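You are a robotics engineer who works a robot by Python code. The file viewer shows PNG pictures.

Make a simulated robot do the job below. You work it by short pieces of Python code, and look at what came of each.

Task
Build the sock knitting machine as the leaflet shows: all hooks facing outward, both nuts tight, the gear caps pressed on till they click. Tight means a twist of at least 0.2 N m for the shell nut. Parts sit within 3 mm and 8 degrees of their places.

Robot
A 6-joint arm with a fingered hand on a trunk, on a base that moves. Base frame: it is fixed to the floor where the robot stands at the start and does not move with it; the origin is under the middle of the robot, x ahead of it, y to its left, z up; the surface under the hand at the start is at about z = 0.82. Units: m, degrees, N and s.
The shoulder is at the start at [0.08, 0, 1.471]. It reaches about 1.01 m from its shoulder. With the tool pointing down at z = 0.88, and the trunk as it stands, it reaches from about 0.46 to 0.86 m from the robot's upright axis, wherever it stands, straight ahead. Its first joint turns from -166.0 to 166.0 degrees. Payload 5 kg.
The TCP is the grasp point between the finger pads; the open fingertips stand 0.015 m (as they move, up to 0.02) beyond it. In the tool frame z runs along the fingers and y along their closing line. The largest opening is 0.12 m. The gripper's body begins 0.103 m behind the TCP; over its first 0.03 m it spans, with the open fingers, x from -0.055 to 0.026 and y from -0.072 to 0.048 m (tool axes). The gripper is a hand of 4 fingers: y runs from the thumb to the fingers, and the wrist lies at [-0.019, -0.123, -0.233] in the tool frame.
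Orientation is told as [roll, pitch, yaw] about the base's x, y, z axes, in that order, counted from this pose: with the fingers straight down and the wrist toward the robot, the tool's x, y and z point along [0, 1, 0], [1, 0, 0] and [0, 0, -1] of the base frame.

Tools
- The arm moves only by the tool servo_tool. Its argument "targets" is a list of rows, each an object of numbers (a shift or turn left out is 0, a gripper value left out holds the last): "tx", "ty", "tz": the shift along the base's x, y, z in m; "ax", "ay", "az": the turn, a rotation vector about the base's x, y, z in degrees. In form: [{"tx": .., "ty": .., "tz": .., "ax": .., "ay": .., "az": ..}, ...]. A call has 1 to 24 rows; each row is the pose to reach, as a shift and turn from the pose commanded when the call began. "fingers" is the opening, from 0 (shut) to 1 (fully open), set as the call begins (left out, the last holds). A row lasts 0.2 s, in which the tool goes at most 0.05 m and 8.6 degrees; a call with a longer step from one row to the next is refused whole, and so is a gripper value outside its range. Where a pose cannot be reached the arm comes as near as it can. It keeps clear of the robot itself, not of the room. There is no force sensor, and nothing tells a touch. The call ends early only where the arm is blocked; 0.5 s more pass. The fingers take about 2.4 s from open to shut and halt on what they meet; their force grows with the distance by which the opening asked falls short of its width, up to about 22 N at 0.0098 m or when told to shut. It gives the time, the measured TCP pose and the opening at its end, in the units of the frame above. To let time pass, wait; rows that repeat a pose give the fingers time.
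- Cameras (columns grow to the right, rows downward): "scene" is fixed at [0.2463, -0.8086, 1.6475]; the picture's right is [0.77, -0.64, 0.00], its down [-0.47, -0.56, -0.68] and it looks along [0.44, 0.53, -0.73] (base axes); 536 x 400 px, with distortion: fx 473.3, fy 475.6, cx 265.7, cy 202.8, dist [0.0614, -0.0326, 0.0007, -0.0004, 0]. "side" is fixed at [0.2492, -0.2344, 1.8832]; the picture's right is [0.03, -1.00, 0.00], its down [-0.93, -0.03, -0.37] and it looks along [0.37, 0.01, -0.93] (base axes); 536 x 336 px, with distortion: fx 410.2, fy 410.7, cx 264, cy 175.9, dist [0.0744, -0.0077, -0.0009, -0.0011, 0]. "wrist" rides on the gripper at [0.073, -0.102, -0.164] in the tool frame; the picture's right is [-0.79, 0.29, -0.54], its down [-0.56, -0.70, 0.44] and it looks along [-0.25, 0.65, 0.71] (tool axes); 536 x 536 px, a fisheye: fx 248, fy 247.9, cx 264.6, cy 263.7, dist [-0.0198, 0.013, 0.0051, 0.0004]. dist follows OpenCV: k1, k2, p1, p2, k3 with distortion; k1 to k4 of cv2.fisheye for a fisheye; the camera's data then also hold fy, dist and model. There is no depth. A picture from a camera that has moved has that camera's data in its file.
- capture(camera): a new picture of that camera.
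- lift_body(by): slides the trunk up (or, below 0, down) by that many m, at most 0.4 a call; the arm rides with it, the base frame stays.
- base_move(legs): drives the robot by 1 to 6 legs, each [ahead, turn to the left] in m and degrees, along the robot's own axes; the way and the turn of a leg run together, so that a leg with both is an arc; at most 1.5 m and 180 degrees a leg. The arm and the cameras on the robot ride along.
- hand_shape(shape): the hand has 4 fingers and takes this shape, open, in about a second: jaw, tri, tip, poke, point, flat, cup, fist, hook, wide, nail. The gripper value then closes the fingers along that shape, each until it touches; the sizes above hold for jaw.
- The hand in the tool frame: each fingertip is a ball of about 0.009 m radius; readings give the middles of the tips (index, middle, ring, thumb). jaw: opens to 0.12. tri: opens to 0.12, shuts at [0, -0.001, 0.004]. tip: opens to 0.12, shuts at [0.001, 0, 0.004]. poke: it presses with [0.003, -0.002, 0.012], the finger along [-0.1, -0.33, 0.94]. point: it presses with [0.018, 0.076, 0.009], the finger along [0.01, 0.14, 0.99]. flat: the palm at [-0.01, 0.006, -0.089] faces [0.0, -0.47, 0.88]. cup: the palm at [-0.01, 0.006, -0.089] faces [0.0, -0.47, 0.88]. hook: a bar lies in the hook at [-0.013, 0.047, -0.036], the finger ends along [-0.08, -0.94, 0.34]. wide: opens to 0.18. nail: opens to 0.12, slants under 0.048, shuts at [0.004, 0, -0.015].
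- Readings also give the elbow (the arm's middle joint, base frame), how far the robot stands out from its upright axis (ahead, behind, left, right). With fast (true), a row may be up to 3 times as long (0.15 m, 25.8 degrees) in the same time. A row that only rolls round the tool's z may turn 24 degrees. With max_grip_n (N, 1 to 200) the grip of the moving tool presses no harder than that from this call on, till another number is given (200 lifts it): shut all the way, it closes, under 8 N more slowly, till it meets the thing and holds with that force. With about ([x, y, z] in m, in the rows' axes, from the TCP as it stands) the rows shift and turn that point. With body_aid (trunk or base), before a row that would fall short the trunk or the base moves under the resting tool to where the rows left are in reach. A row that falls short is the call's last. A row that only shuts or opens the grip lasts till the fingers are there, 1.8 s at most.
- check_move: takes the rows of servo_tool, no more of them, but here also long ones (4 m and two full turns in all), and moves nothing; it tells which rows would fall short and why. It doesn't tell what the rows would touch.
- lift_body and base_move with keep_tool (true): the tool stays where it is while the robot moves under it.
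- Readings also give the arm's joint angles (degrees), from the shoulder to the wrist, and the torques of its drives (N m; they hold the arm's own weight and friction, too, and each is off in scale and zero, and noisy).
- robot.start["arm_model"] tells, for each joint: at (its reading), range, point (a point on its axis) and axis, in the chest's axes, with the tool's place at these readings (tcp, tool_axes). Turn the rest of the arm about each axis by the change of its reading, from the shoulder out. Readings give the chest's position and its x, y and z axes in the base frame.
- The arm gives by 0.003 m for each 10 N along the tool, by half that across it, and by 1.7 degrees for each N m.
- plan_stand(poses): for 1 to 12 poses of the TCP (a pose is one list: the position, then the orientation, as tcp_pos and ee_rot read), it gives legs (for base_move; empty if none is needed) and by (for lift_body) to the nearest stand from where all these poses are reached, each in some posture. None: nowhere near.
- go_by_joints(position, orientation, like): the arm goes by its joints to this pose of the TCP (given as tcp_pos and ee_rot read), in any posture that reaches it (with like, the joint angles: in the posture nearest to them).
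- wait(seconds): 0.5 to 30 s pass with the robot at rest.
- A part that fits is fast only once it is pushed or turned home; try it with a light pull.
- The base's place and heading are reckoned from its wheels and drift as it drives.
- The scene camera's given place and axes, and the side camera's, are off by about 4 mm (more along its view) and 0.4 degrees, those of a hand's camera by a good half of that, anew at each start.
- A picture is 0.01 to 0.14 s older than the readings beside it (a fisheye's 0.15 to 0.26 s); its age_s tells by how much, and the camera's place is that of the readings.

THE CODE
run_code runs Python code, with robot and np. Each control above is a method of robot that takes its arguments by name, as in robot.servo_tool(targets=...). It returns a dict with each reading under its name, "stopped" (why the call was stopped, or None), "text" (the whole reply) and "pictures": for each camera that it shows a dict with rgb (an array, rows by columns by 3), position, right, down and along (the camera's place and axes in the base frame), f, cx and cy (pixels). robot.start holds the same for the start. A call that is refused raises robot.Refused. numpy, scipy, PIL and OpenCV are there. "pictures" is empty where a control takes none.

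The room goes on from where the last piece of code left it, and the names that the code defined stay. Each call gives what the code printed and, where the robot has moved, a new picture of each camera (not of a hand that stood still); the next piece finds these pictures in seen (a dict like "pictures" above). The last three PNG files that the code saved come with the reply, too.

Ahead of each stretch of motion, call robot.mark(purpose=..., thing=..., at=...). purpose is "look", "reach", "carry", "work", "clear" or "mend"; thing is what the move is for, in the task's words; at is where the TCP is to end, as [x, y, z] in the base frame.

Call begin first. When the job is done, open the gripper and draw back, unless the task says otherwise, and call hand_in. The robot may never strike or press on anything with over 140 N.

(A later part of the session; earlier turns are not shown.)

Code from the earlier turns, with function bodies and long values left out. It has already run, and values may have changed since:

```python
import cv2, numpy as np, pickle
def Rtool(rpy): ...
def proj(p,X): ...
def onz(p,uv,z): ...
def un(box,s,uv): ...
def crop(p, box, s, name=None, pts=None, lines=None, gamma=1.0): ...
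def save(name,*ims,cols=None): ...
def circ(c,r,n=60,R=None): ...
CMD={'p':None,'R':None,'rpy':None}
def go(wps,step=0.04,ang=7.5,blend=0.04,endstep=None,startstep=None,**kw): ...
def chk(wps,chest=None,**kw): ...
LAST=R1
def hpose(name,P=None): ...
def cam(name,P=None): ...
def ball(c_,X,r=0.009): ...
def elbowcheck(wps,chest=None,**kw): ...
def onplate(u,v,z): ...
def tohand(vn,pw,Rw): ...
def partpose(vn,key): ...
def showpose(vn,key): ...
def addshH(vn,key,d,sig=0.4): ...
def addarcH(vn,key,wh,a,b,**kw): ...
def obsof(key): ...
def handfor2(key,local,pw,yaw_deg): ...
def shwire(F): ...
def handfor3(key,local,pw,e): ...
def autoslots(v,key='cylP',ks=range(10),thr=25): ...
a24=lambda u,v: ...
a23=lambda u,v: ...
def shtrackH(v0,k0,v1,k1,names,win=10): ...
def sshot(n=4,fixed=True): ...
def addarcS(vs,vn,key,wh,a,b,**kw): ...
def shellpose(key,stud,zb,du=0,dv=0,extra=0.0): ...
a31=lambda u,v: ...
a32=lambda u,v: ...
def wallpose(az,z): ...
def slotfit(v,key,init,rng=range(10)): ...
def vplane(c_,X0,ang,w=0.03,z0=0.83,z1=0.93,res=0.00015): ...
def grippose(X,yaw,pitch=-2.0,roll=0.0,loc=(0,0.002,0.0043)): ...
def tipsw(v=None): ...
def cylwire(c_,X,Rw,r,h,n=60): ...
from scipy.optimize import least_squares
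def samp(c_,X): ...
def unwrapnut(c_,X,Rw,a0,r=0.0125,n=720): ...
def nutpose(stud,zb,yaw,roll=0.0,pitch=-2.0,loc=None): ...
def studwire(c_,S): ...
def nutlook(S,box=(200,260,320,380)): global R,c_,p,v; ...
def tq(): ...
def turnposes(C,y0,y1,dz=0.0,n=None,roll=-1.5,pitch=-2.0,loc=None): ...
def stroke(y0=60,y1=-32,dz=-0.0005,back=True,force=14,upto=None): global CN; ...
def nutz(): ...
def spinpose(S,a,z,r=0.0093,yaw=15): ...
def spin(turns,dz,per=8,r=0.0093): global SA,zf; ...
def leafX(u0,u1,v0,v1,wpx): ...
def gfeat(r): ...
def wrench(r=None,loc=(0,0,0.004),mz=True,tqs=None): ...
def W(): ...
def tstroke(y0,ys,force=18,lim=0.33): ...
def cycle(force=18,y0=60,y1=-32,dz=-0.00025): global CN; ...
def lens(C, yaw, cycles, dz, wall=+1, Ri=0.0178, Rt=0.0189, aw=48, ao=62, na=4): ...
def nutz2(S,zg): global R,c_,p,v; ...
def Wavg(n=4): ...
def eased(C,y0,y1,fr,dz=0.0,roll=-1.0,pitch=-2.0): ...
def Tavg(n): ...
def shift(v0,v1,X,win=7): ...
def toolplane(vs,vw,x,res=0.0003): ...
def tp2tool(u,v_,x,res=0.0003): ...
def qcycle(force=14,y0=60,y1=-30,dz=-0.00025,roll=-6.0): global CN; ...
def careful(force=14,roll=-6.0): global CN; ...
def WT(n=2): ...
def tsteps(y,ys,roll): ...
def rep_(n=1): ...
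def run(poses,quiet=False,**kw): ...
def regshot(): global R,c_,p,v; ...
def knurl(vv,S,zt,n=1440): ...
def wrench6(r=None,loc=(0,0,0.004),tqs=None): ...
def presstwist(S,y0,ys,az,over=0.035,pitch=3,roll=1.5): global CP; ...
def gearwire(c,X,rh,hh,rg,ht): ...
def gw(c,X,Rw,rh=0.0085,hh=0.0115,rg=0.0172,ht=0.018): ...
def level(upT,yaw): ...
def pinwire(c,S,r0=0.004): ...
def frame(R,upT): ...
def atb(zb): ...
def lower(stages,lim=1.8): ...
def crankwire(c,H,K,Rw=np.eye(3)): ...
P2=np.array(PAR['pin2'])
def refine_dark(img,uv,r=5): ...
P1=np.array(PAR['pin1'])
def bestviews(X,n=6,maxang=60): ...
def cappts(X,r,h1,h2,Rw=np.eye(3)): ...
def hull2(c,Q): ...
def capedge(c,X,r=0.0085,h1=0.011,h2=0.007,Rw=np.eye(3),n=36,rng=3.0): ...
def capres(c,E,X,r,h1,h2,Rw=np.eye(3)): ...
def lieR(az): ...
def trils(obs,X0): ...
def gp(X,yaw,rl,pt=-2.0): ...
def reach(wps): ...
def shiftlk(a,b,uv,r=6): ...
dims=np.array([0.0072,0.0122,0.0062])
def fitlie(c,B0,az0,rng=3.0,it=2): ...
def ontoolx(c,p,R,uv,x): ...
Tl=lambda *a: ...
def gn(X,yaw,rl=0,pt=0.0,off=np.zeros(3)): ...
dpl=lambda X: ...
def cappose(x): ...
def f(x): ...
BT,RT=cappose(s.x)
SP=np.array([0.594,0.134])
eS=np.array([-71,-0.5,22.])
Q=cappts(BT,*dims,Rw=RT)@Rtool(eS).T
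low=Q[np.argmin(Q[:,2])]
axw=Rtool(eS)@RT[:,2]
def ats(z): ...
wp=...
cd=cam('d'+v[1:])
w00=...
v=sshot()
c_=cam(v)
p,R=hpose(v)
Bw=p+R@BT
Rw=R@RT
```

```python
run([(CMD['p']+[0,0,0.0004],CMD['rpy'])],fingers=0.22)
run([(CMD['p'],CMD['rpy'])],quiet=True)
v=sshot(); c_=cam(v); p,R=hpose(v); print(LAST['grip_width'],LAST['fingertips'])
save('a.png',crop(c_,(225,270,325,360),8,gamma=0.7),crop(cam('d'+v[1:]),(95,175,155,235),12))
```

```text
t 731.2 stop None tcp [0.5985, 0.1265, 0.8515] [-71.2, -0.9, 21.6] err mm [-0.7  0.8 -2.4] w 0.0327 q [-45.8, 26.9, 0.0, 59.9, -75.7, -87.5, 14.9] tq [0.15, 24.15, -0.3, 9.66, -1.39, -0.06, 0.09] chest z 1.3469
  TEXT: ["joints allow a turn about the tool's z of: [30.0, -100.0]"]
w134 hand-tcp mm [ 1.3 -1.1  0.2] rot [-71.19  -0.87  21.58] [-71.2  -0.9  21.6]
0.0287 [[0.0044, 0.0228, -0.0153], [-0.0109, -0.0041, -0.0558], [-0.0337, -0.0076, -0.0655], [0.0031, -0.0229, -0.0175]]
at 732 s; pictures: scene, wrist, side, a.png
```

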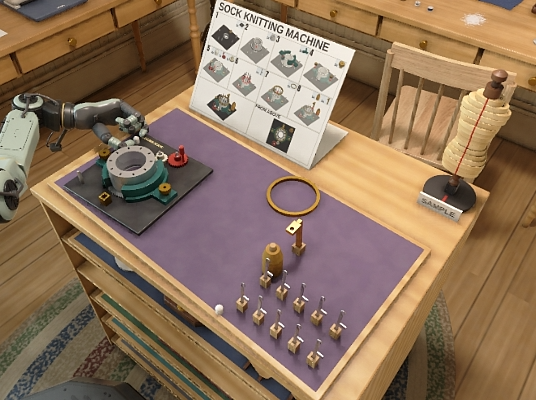

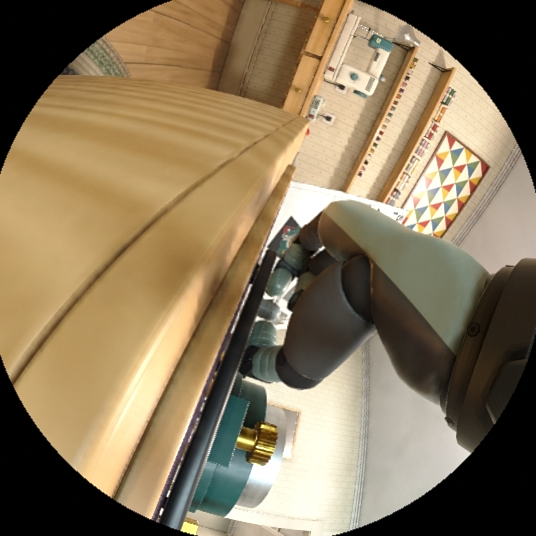

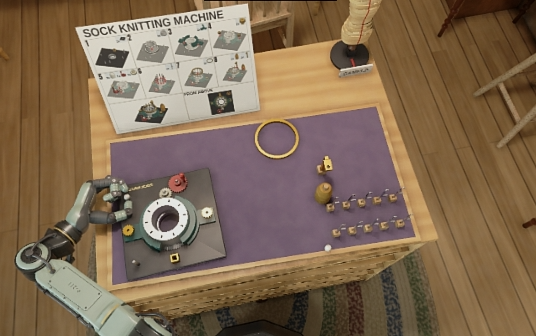

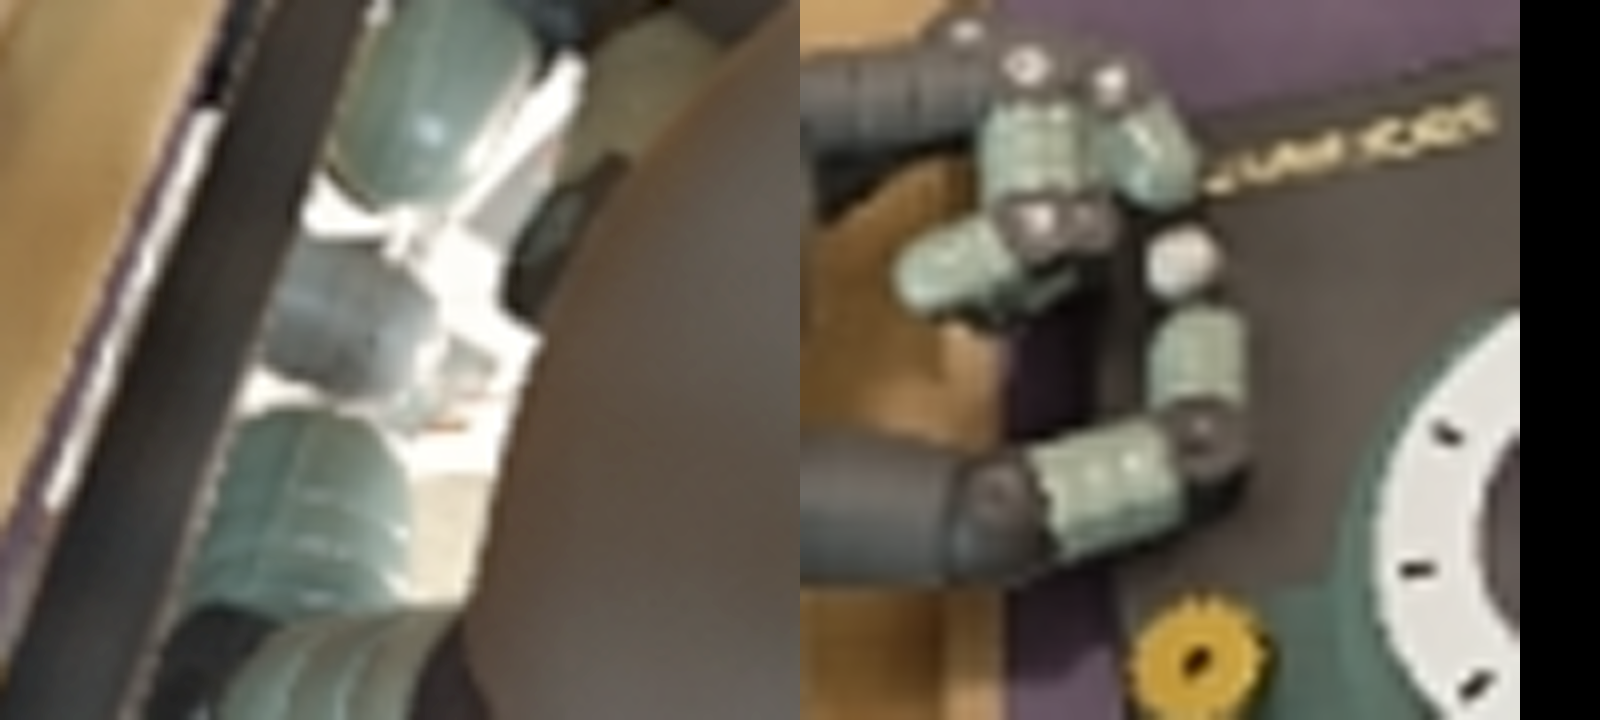

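```python
cd=cam('d'+v[1:]); bx=(75,165,140,235)
G=[]
for y in np.arange(-0.08,0.081,0.02): G.append(proj(cd,np.array([p+R@[-0.033,y,z] for z in np.linspace(-0.12,0.0,7)])))
for z in np.arange(-0.12,0.001,0.02): G.append(proj(cd,np.array([p+R@[-0.033,y,z] for y in np.linspace(-0.08,0.08,7)])))
t=tipsw(v)
save('a.png',crop(cd,bx,12,lines=G+[ball(cd,x) for x in t]),crop(cd,bx,12,gamma=0.7))
print(proj(cd,np.array([p+R@[-0.033,0,0],p+R@[-0.033,0.04,0],p+R@[-0.033,0,-0.04]])))
```

```text
[[133.0989 189.5126]
 [129.4183 175.903 ]
 [116.7148 192.6887]]
at 732 s; pictures: a.png
```

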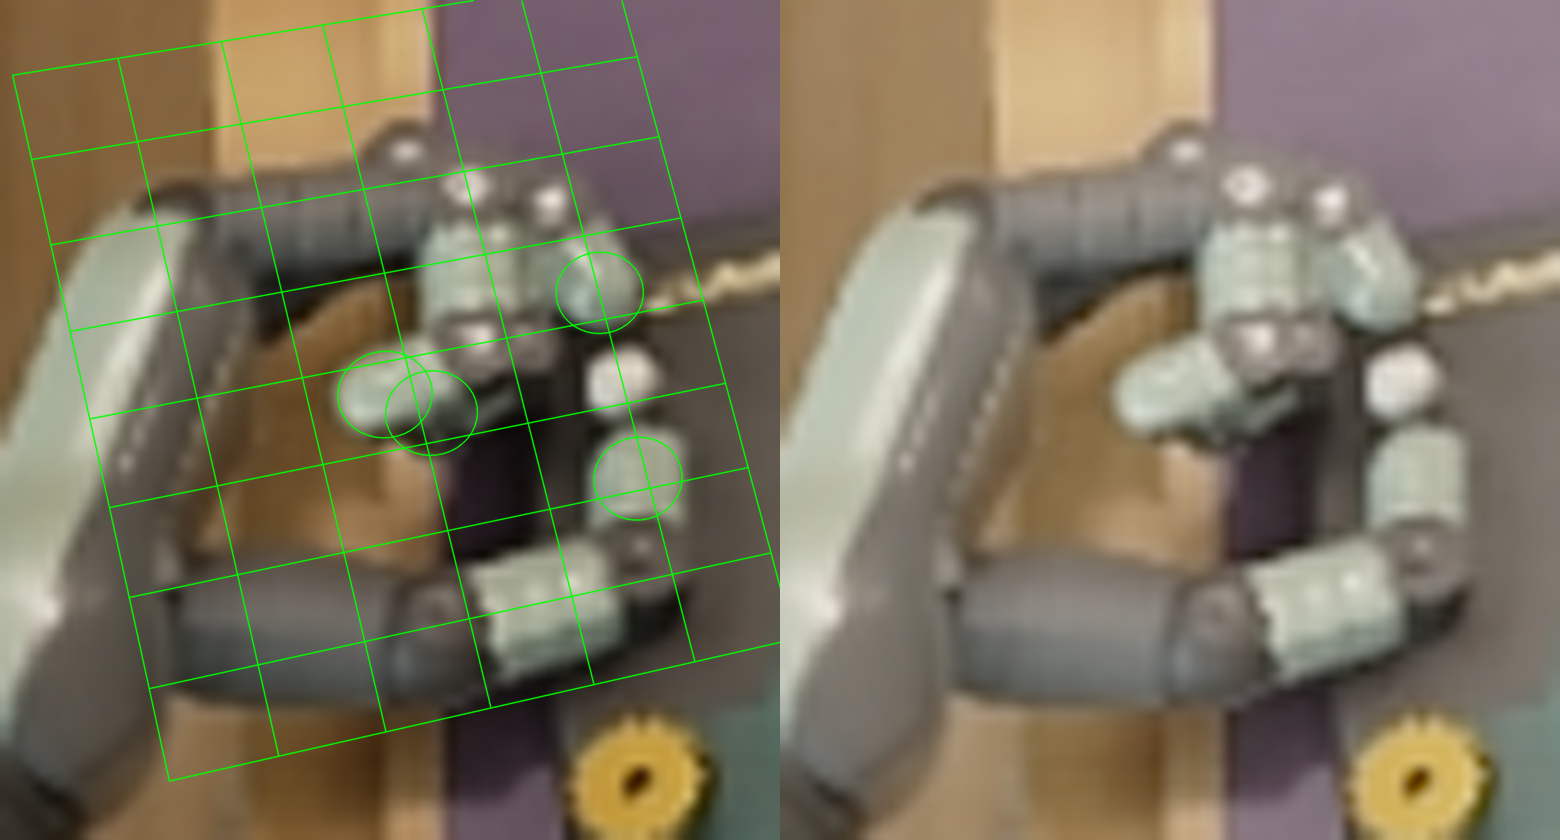

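```python
ZP=0.8445
XC=np.r_[onz(cd,un((95,175,155,235),12,(1183-800,262)),ZP+0.012)[:2],ZP]; print(XC, (p+R@BT))
XC[:2]=(XC[:2]+(p+R@BT)[:2])/2
wp=[(CMD['p']+[0,0.002,0.028],np.array([-62,-1,24])),gn(np.r_[XC[:2],0.895],70,-12,-1.5),gn(np.r_[XC[:2],0.885],103,0,-1.5)]
print(chk(wp+[gn(np.r_[XC[:2],0.855],103,0,-1.5),gn(np.r_[XC[:2],0.9],103,0,-1.5),gn(np.r_[P1[:2],0.9],103,0,-1.5),gn(np.r_[P1[:2],0.877],103,0,-1.5)]))
print(reach(wp+[gn(np.r_[XC[:2],0.855],103,0,-1.5),gn(np.r_[XC[:2],0.9],103,0,-1.5),gn(np.r_[P1[:2],0.9],103,0,-1.5),gn(np.r_[P1[:2],0.877],103,0,-1.5)]))
```

```text
[0.592  0.1399 0.8445] [0.5899 0.1406 0.8449]
rows 21 max ik err 0.0 qmin [ -45.   12.    0.   67.  -73. -108.  -77.] qmax [  1.  30.   0. 108.  41. -74.  11.] max dq 10.7
True
ok
at 732 s; pictures: scene, wrist, side
```

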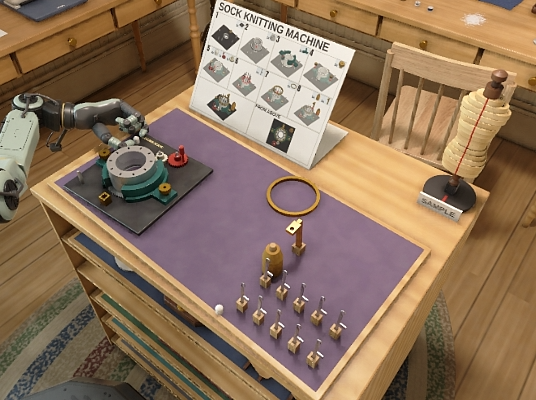

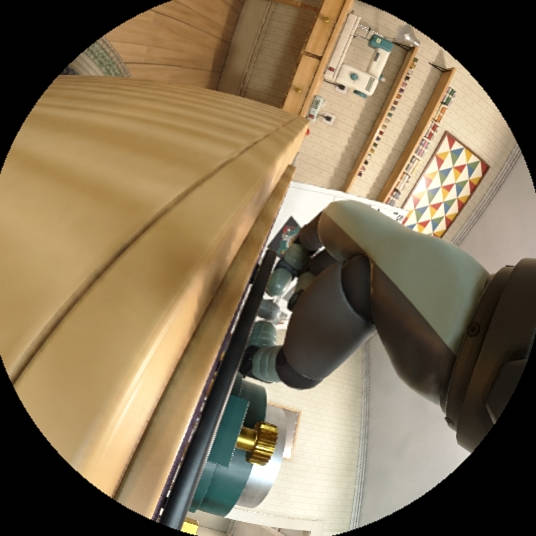

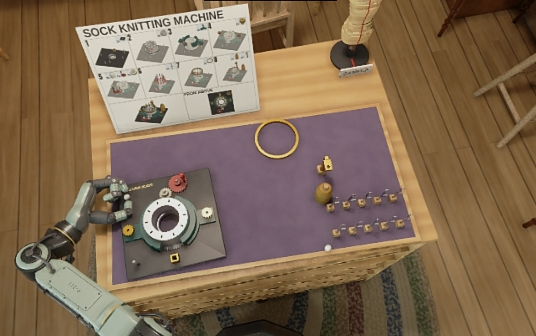

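```python
robot.mark(purpose='reach',thing='gear cap',at=[float(x) for x in gn(np.r_[XC[:2],0.8555],103,0,-1.5)[0]])
wp[-1]=gn(np.r_[XC[:2],0.877],103,0,-1.5)
go(wp,startstep=0.008,endstep=0.006,blend=0.012,fingers=0.22)
regshot(); t=tipsw(v); print(LAST['fingertips'],p-CMD['p'])
E=capedge(c_,XC,*dims)
s=least_squares(lambda x:capres(c_,E,np.r_[x,ZP],*dims),XC[:2],loss='soft_l1',f_scale=0.3,x_scale=1e-3); print(s.x,np.std(s.fun),t[[0,3]].mean(0))
save('a.png',crop(c_,(220,265,320,375),8,pts=E,lines=[hull2(c_,cappts(np.r_[s.x,ZP],*dims))[0]]+[ball(c_,x) for x in t[[0,3]]]))
```

```text
t 736.2 stop None tcp [0.5928, 0.143, 0.8599] [0.2, -1.5, 102.4] err mm [-1.3  1.  -1.1] w 0.0282 q [-9.6, 29.9, 0.0, 79.6, 38.5, -99.4, -70.2] tq [-0.2, 24.79, -0.25, 9.72, 1.0, 0.36, 0.09] chest z 1.3469
  TEXT: ["joints allow a turn about the tool's z of: [160.0, -50.0]"]
w135 hand-tcp mm [-0.6 -1.2 -1.1] rot [  0.14  -1.36 102.49] [  0.1  -1.5 102.3]
[[0.0044, 0.0228, -0.0153], [-0.0109, -0.0041, -0.0558], [-0.0337, -0.0076, -0.0655], [0.0021, -0.0229, -0.0166]] [-0.0004  0.0006 -0.001 ]
[0.591 0.14 ] 0.5768963470791988 [0.5907 0.1415 0.8759]
at 737 s; pictures: scene, wrist, side, a.png
```

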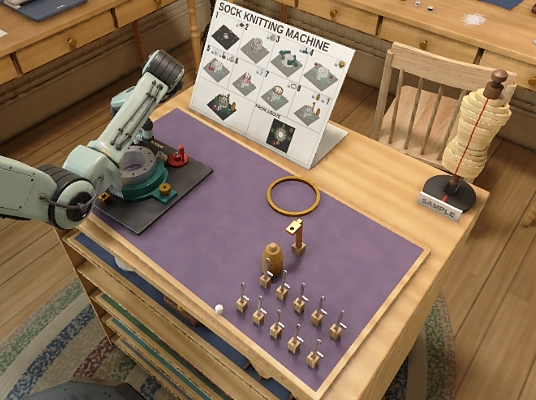

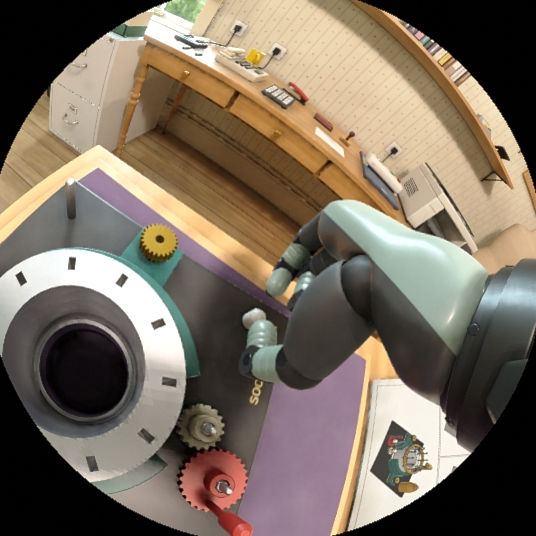

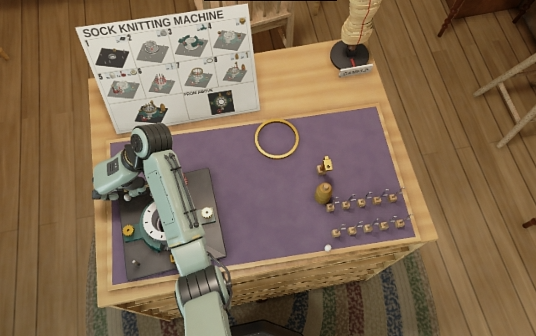

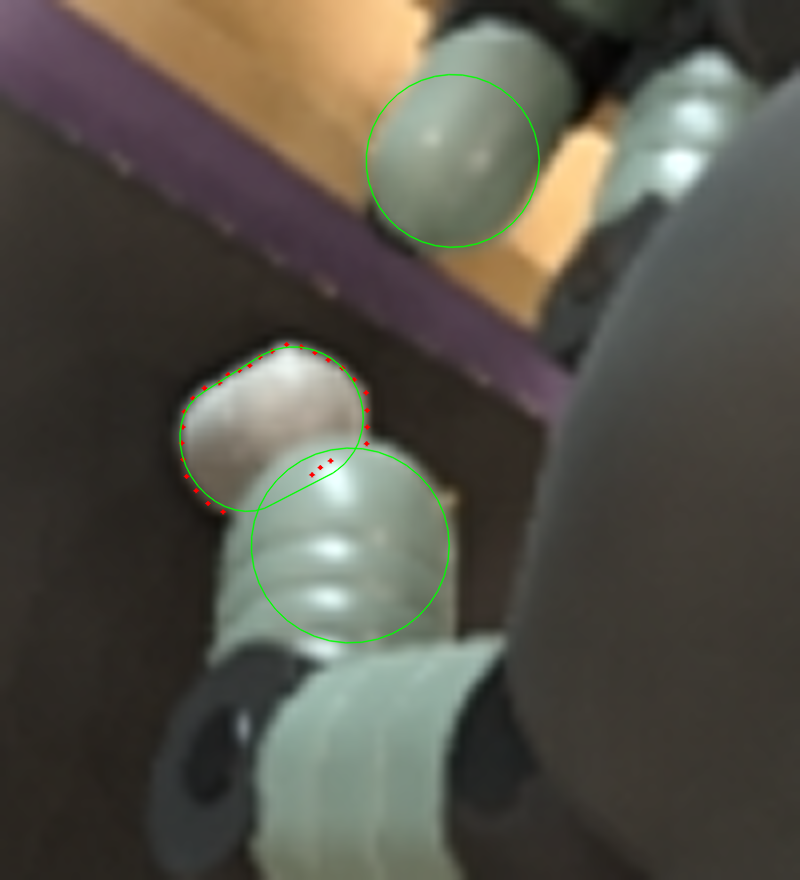

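```python
XC=np.r_[s.x,ZP]; NLOC=np.array([0.004,-0.0005,-0.016]); off=(p-CMD['p']).copy(); w00=W(); v135=v
for zs in [(0.870,0.863,0.859),(0.8565,),(0.855,),(0.8538,),(0.8528,)]:
    run([gn(np.r_[XC[:2],z],103,pt=-1.5,off=off) for z in zs],quiet=True); w=W(); print(zs[-1],w,((np.array(LAST['tcp_pos'])-CMD['p'])*1e3).round(1),LAST['fingertips'][0],LAST['fingertips'][3])
    if w[2]-w00[2]<-1.5: break
regshot(); t=tipsw(v)
E=capedge(c_,XC,*dims)
s=least_squares(lambda x:capres(c_,E,np.r_[x,ZP],*dims),XC[:2],loss='soft_l1',f_scale=0.3,x_scale=1e-3); print(s.x,np.std(s.fun),t[[0,3]],'cap in tool',R.T@(np.r_[s.x,ZP+0.011]-p))
save('a.png',crop(c_,(230,265,310,355),9,pts=E,lines=[hull2(c_,cappts(np.r_[s.x,ZP],*dims))[0]]+[ball(c_,x) for x in t[[0,3]]]))
```

```text
0.859 [ 0.25 -0.06 -0.27  0.02] [ 0.   1.2 -1.4] [0.0044, 0.0228, -0.0153] [0.0021, -0.0229, -0.0166]
0.8565 [-0.17 -0.02 -0.37 -0.01] [ 0.9  0.9 -1.6] [0.0044, 0.0228, -0.0153] [0.0021, -0.0229, -0.0166]
0.855 [-0.08 -0.04 -0.97  0.04] [-0.2  0.4 -1.4] [0.0044, 0.0228, -0.0153] [0.0021, -0.0229, -0.0166]
0.8538 [-0.27 -0.12 -2.22 -0.04] [-0.3  0.4 -0.2] [0.0043, 0.0225, -0.0151] [0.003, -0.0214, -0.017]
w136 hand-tcp mm [-0.7 -1.6 -0.7] rot [  0.08  -1.31 102.48] [  0.2  -1.4 102.4]
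[0.5913 0.1399] 0.6165092643226893 [[0.5857 0.1631 0.855 ]
 [0.5974 0.1184 0.8551]] cap in tool [ 0.0037 -0.0005 -0.0165]
at 740 s; pictures: scene, wrist, side, a.png
```

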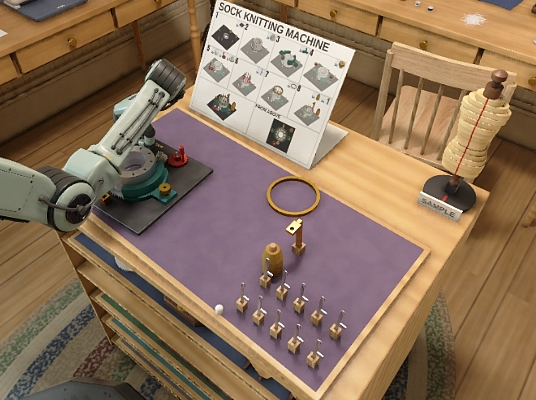

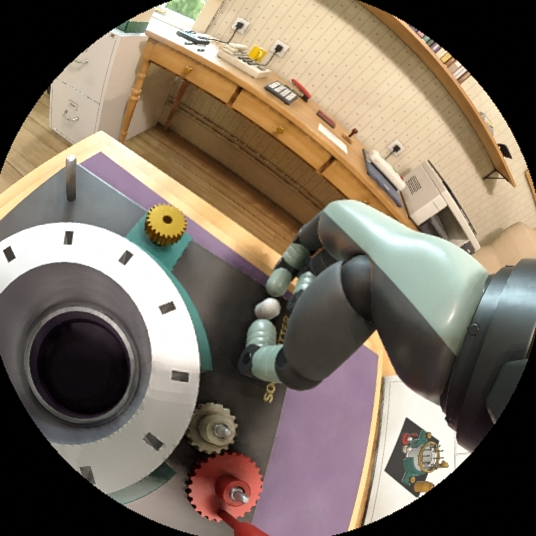

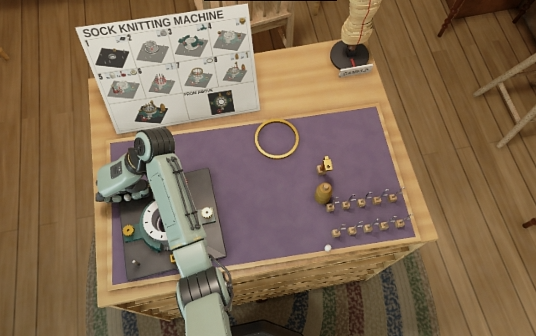

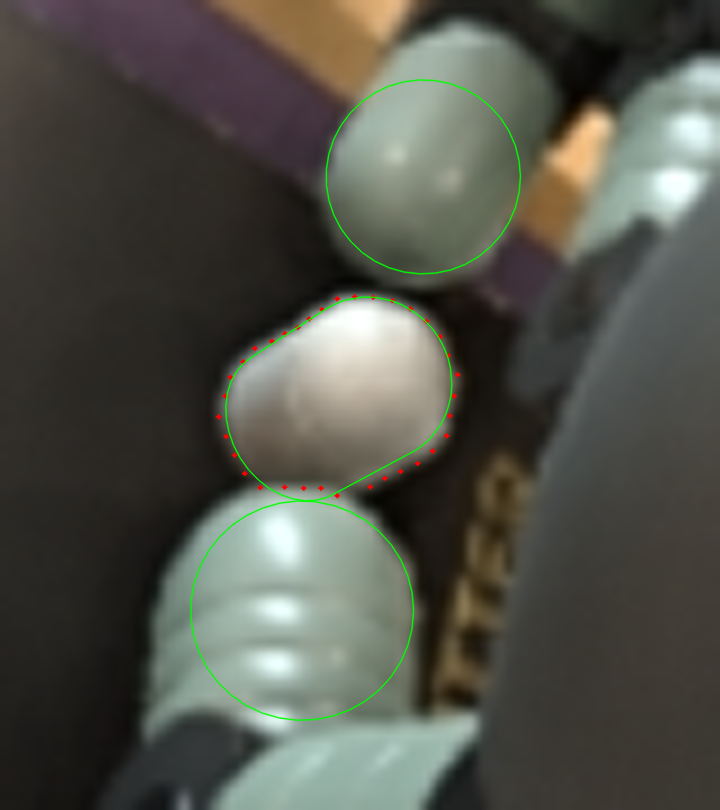

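```python
vpre=v; CT=R.T@(np.r_[s.x,ZP]-p); upT=R.T@np.array([0,0,1.]); Epre=E
ims=[];BX={}
for k in ['w135','w136','w103']:
    c=cam(k)
    for nm,Pp in [('1',P1),('2',P2)]:
        u=np.round(proj(c,np.r_[Pp[:2],0.871][None])[0]).astype(int); BX[k+nm]=(u[0]-16,u[1]-16,u[0]+16,u[1]+16)
        ims.append(crop(c,BX[k+nm],15,lines=[proj(c,circ(np.r_[Pp[:2],0.875],0.003)),proj(c,circ(np.r_[Pp[:2],0.865],0.00425))]))
save('a.png',*[ims[i] for i in (0,2,4,1,3,5)],cols=3); print(P1,P2)
```

```text
[0.6041 0.0416 0.8748] [0.6352 0.0123 0.8744]
at 740 s; pictures: a.png
```

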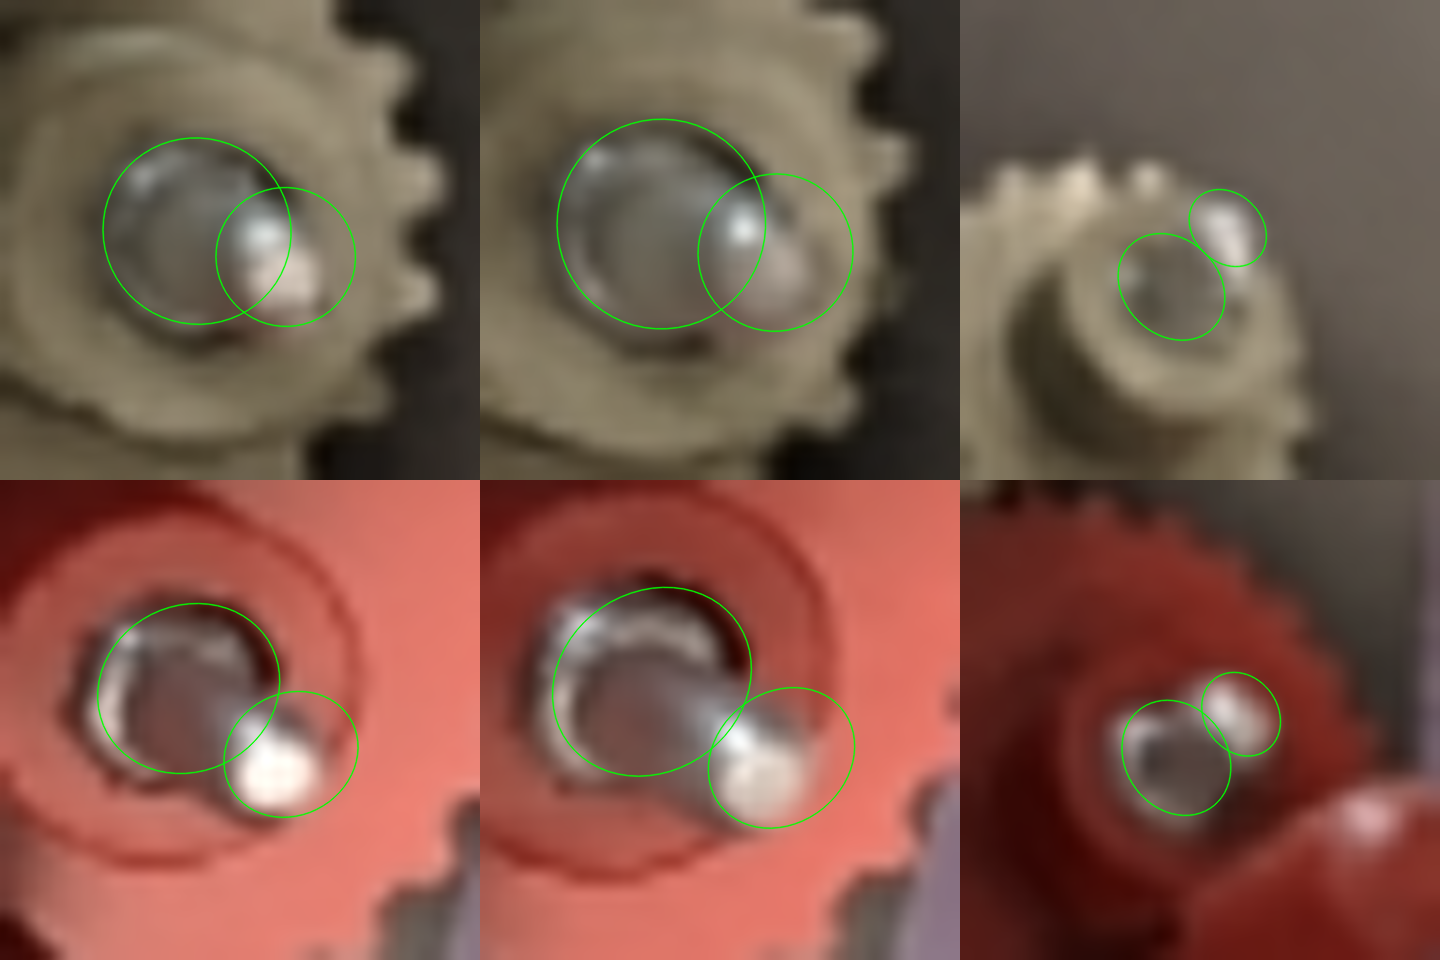

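```python
pk={'1':{'w135':(280,272),'w136':(290,268),'w103':(268,230)},'2':{'w135':(275,292),'w136':(282,300),'w103':(283,240)}}
PT={}
for nm,Pp in [('1',P1),('2',P2)]:
    X,r_=trils([(cam(k),np.array(un(BX[k+nm],15,q)),1.0) for k,q in pk[nm].items()],Pp); print(nm,X,r_.round(2).tolist()); PT[nm]=X
run([(CMD['p']+[0,0,0.0003],CMD['rpy'])],fingers=0.0,max_grip_n=4)
v=sshot(); c1=cam(v); print(LAST['grip_width'],LAST['fingertips'],W())
run([(CMD['p']+[0,0,z],CMD['rpy']) for z in (0.003,0.006)])
v=sshot(); c_=cam(v); p,R=hpose(v); print(LAST['grip_width'],LAST['fingertips'],W())
L=lambda c,vv:[hull2(c,cappts(hpose(vv)[0]+hpose(vv)[1]@CT,*dims))[0]]
save('a.png',crop(c1,(240,280,295,335),13,lines=L(c1,'w%d'%(int(v[1:])-1))),crop(c_,(240,280,295,335),13,lines=L(c_,v)))
```

```text
1 [0.604  0.0409 0.8757] [[0.04, -0.03], [0.07, 0.05], [-0.12, 0.0]]
2 [0.6349 0.0113 0.8755] [[0.16, 0.04], [0.29, -0.01], [-0.53, 0.05]]
t 740.7 stop None tcp [0.595, 0.1415, 0.8386] [0.2, -1.4, 102.4] err mm [-0.1  0.3 -0.6] w 0.0173 q [-9.4, 29.3, 0.0, 76.9, 38.2, -96.9, -72.3] tq [0.3, 23.54, -0.09, 8.74, 0.88, 0.3, 0.0] chest z 1.3469
  TEXT: ["joints allow a turn about the tool's z of: [170.0, -70.0]"]
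w137 hand-tcp mm [-0.8 -1.5 -0.6] rot [  0.12  -1.33 102.46] [  0.2  -1.4 102.3]
0.0118 [[0.0047, 0.0135, -0.0152], [-0.011, -0.0038, -0.0562], [-0.0328, -0.0072, -0.0666], [0.0031, -0.0186, -0.0172]] [ 0.03  0.21 -2.35  0.07]
t 741.9 stop None tcp [0.5944, 0.1402, 0.8441] [0.2, -1.6, 102.4] err mm [-0.7 -1.  -1.1] w 0.0101 q [-9.4, 29.4, 0.0, 77.6, 38.2, -97.5, -71.8] tq [0.52, 26.01, -0.28, 9.33, 1.07, 0.26, 0.05] chest z 1.3469
  TEXT: ["joints allow a turn about the tool's z of: [170.0, -80.0]"]
w138 hand-tcp mm [-2.5  1.2 -0.5] rot [  0.21  -1.35 102.44] [  0.3  -1.5 102.3]
0.0101 [[0.0044, 0.0117, -0.0149], [-0.0112, -0.0036, -0.065], [-0.0339, -0.0057, -0.0738], [0.0027, -0.0168, -0.0168]] [ 0.03 -0.19 -0.04 -0.01]
at 742 s; pictures: scene, wrist, side, a.png
```

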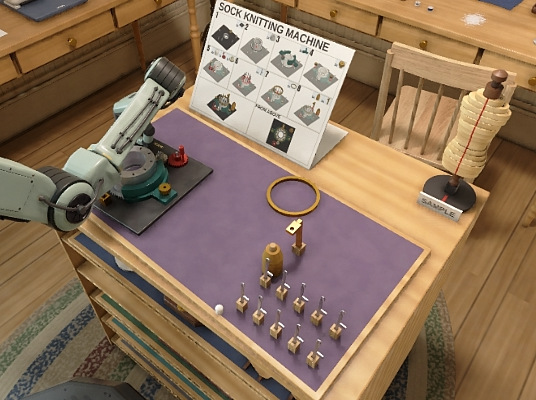

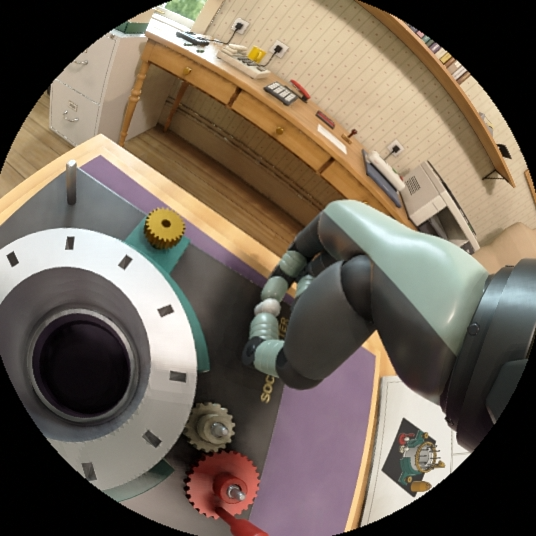

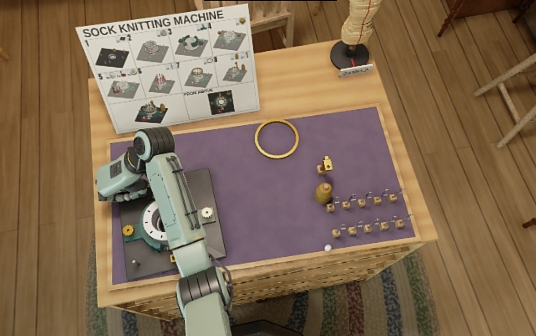

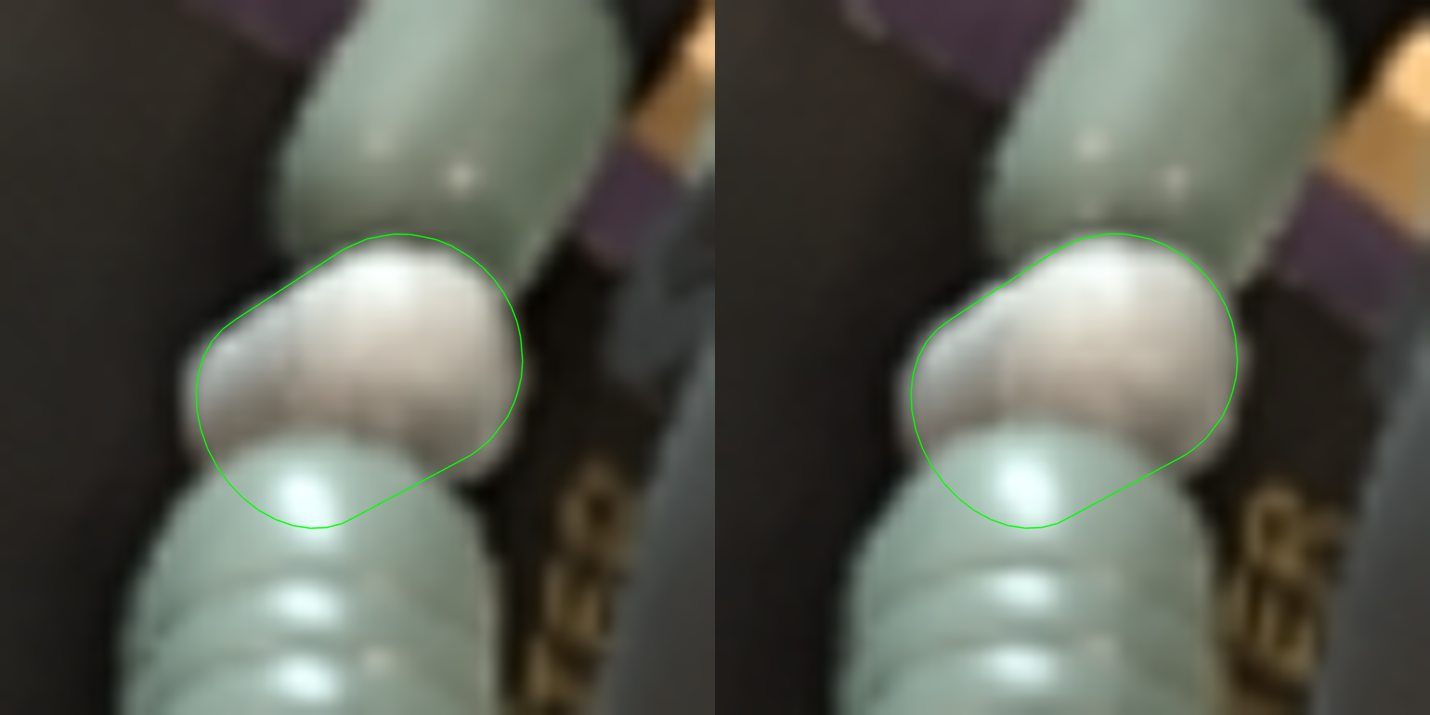

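```python
def fitheld(c,p,R,CT,rng=2.0):
    X=p+R@CT; E=capedge(c,X,*dims,n=48,rng=rng); ce=proj(c,X[None]+[0,0,0.009])[0]
    a=np.degrees(np.arctan2(E[:,1]-ce[1],E[:,0]-ce[0])); keep=((a>150)|(a<-125))|((a>-45)&(a<35)); E=E[keep]
    s=least_squares(lambda x:capres(c,E,X+np.r_[x[:2],0],dims[0]+0.0003,*dims[1:]),[0,0],loss='soft_l1',f_scale=0.3,x_scale=1e-3)
    return R.T@np.r_[s.x,0],E
d0_,_=fitheld(cam(vpre),*hpose(vpre),CT); d1,E=fitheld(c_,p,R,CT); print(d0_*1e3,d1*1e3); CT1=CT+d1-d0_
e0=CMD['rpy'].copy(); off=np.array([-0.0012,-0.0005,-0.0012])
def atc(zb,X=None): return (np.r_[(PT['1'] if X is None else X)[:2],zb]-Rtool(e0)@CT1-off,e0)
robot.mark(purpose='carry',thing='gear cap',at=[float(x) for x in atc(0.866)[0]])
go([(CMD['p']+[0.001,-0.004,0.04],e0),atc(0.892),atc(0.880)],step=0.03,endstep=0.004,blend=0.012)
regshot(); d2,E=fitheld(c_,p,R,CT); print(d2*1e3,LAST['grip_width']); CT1=CT+d2-d0_; Xb=p+R@CT1; print('base',Xb,(Xb-PT['1'])*1e3,W())
save('a.png',crop(c_,(230,275,300,345),11,pts=E,lines=[hull2(c_,cappts(Xb,*dims))[0],proj(c_,circ(PT['1'],0.0017)),proj(c_,circ(np.r_[PT['1'][:2],0.8635],0.0085))]),crop(c_,(230,275,300,345),11))
```

```text
[-0.0946 -0.1509 -0.0039] [-0.0923 -0.473  -0.0122]
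t 744.2 stop None tcp [0.6088, 0.0426, 0.8726] [0.4, -1.5, 102.3] err mm [ 0.3 -0.8 -3.1] w 0.0101 q [0.6, 28.1, 0.0, 84.8, 40.9, -108.2, -75.3] tq [0.13, 24.49, -0.29, 9.66, 0.98, 0.24, 0.08] chest z 1.3469
  TEXT: ["joints allow a turn about the tool's z of: [160.0, -10.0]"]
w139 hand-tcp mm [-0.7 -1.1 -0.1] rot [  0.12  -1.29 102.5 ] [  0.3  -1.5 102.3]
[-0.3292 -0.1662 -0.0047] 0.0101
base [0.6056 0.0413 0.8795] [1.6011 0.434  3.8405] [ 0.1  -0.01  0.02  0.04]
at 745 s; pictures: scene, wrist, side, a.png
```

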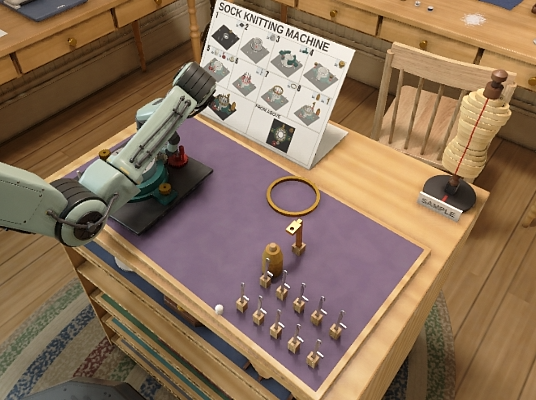

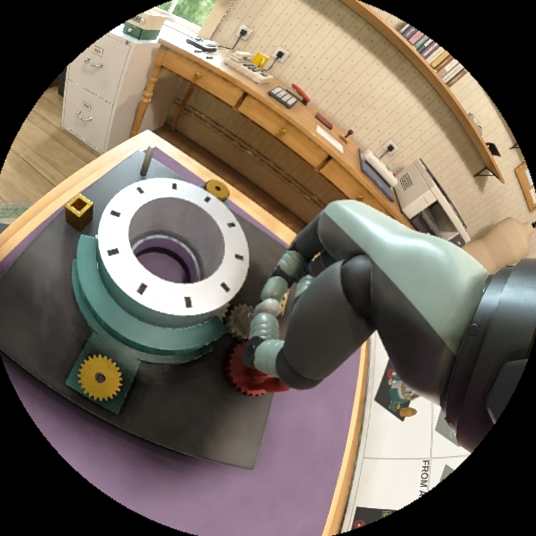

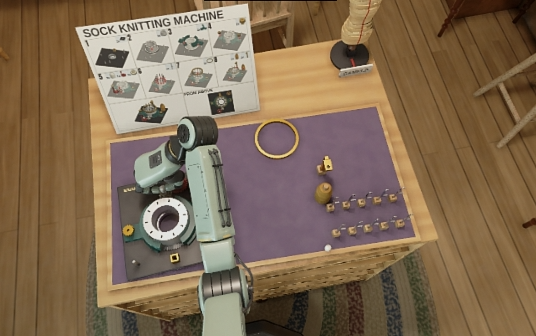

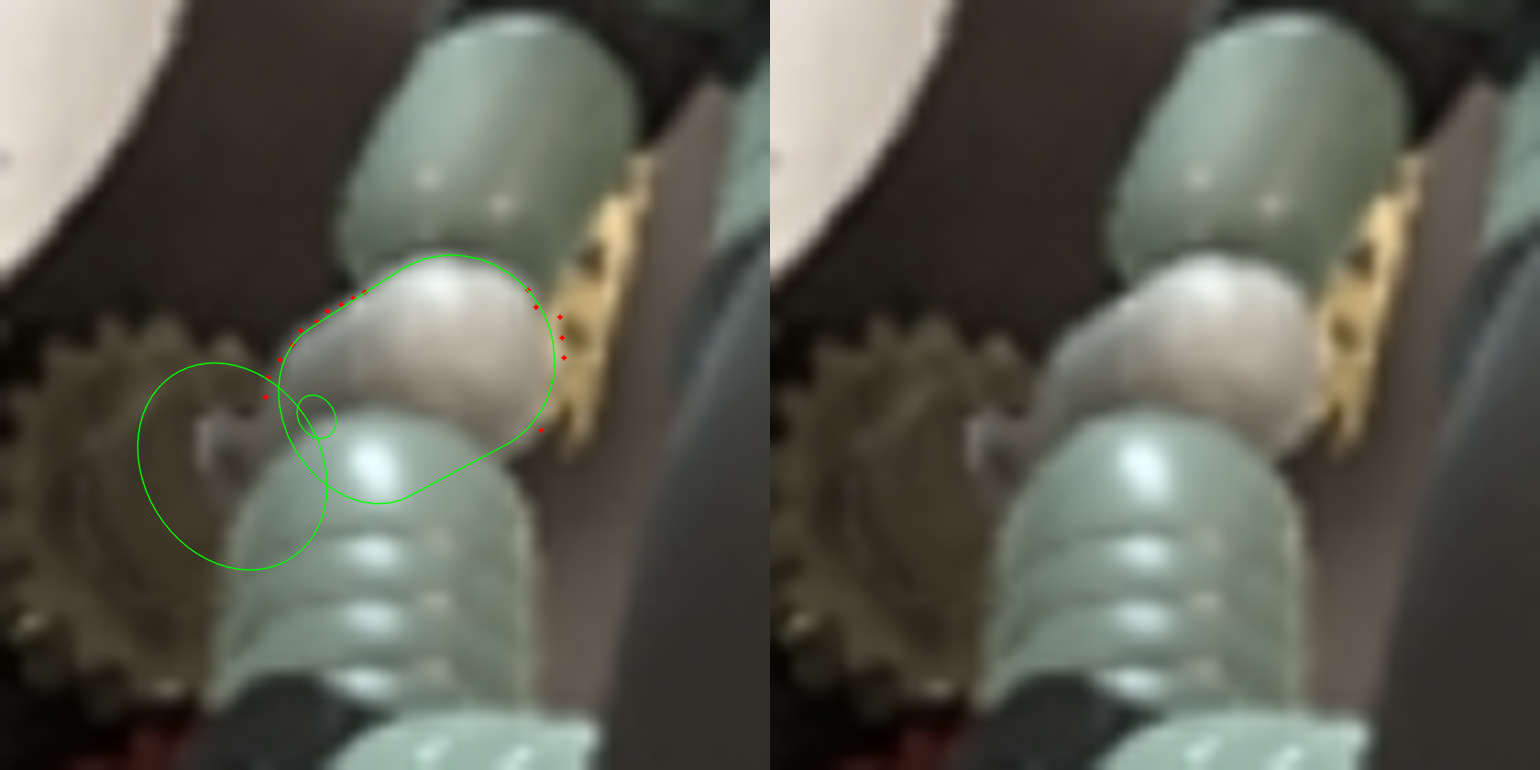

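```python
CT1=CT+d1-d0_; Xb=p+R@CT1
P0=CMD['p'].copy(); P0[:2]-=(Xb[:2]-np.array([0.6041,0.0412])); zoff=CMD['p'][2]-Xb[2]; w00=W(); print(P0-CMD['p'])
run([atb(0.8785)],quiet=True); regshot(); Xb=p+R@CT1; print(Xb)
P0[:2]-=0.8*(Xb[:2]-np.array([0.6041,0.0412]))
hit=lower([[0.8765,0.8745,0.8725],[0.871,0.8695]],lim=1.3)
regshot(); Xb=p+R@CT1; print(hit,Xb,LAST['fingertips'])
save('a.png',crop(c_,(230,275,300,345),11,lines=[hull2(c_,cappts(Xb,*dims))[0],proj(c_,circ(np.r_[PT['1'][:2],0.8635],0.0085))]),crop(c_,(230,275,300,345),11,gamma=0.7))
```

```text
[-0.0013  0.0002  0.    ]
w140 hand-tcp mm [-1.3  0.1 -0.1] rot [  0.17  -1.33 102.46] [  0.3  -1.5 102.4]
[0.6038 0.0413 0.8784]
zb 0.8725 [ 0.3 -0.8 -0.5] [ 0.27 -0.24 -0.56  0.06] 0.0093
zb 0.8695 [ 0.4 -0.4 -2.9] [-0.02 -0.02 -0.52  0.02] 0.0093
w141 hand-tcp mm [-1.2 -0.   1.3] rot [  0.14  -1.35 102.46] [  0.3  -1.5 102.4]
False [0.6045 0.0417 0.8696] [[0.006, 0.0117, -0.0148], [-0.0112, -0.0036, -0.065], [-0.0339, -0.0057, -0.0738], [0.0033, -0.0183, -0.0159]]
at 748 s; pictures: scene, wrist, side, a.png
```

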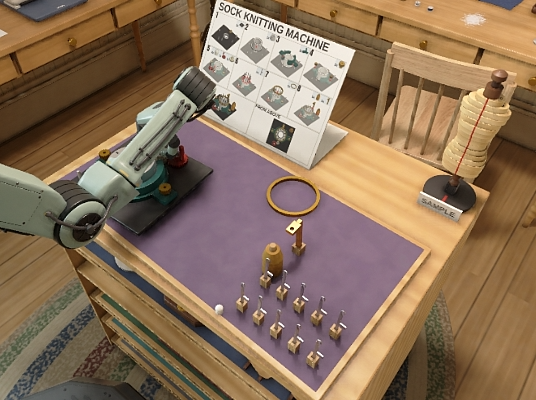

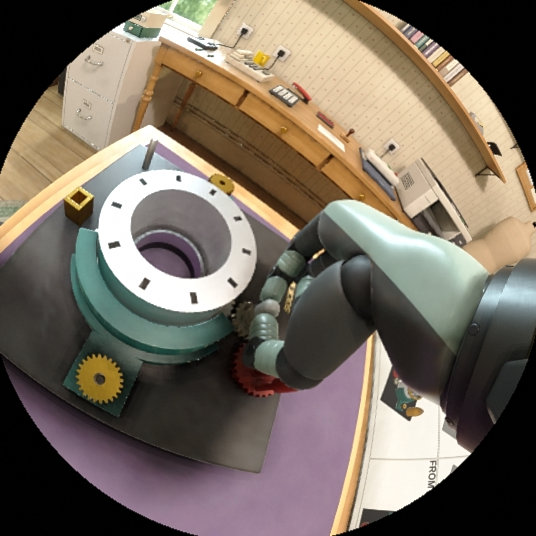

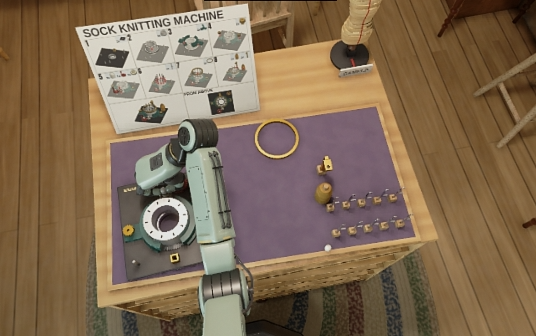

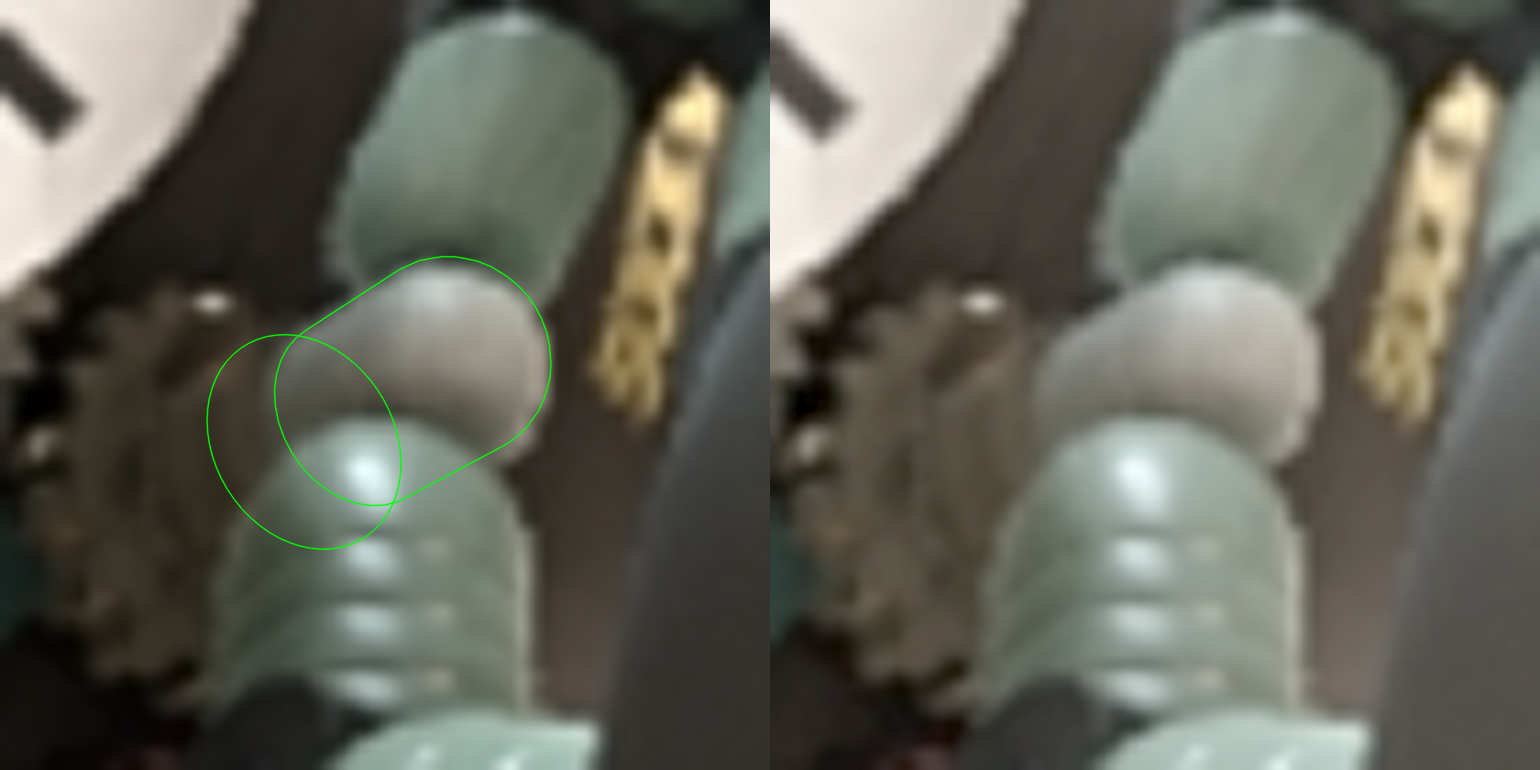

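```python
P0[:2]-=np.array([0.0003,0.0004])
hit=lower([[0.868,0.8668],[0.8655],[0.8643],[0.863]],lim=1.5)
regshot(); Xb=p+R@CT1; print(hit,Xb,LAST['fingertips'])
save('a.png',crop(c_,(230,275,300,345),11,lines=[hull2(c_,cappts(Xb,*dims))[0],proj(c_,circ(np.r_[PT['1'][:2],0.8635],0.0085))]),crop(c_,(230,275,300,345),11,gamma=0.7))
```

```text
zb 0.8668 [-1.3  0.2 -1.3] [-0.11 -0.18 -0.94  0.05] 0.0092
zb 0.8655 [ 0.8 -0.6 -1.8] [-0.09  0.01 -0.94  0.04] 0.0092
zb 0.8643 [0.1 0.3 0.1] [-0.15 -0.32 -0.74  0.06] 0.0093
zb 0.863 [-0.8  1.5 -0.3] [-0.45 -0.2  -3.27  0.06] 0.0093
w142 hand-tcp mm [ 0.8 -1.3 -0.6] rot [  0.21  -1.24 102.5 ] [  0.2  -1.5 102.4]
True [0.6039 0.0416 0.8647] [[0.006, 0.0117, -0.0148], [-0.0112, -0.0036, -0.065], [-0.0339, -0.0057, -0.0738], [0.0026, -0.017, -0.0173]]
at 751 s; pictures: scene, wrist, side, a.png
```

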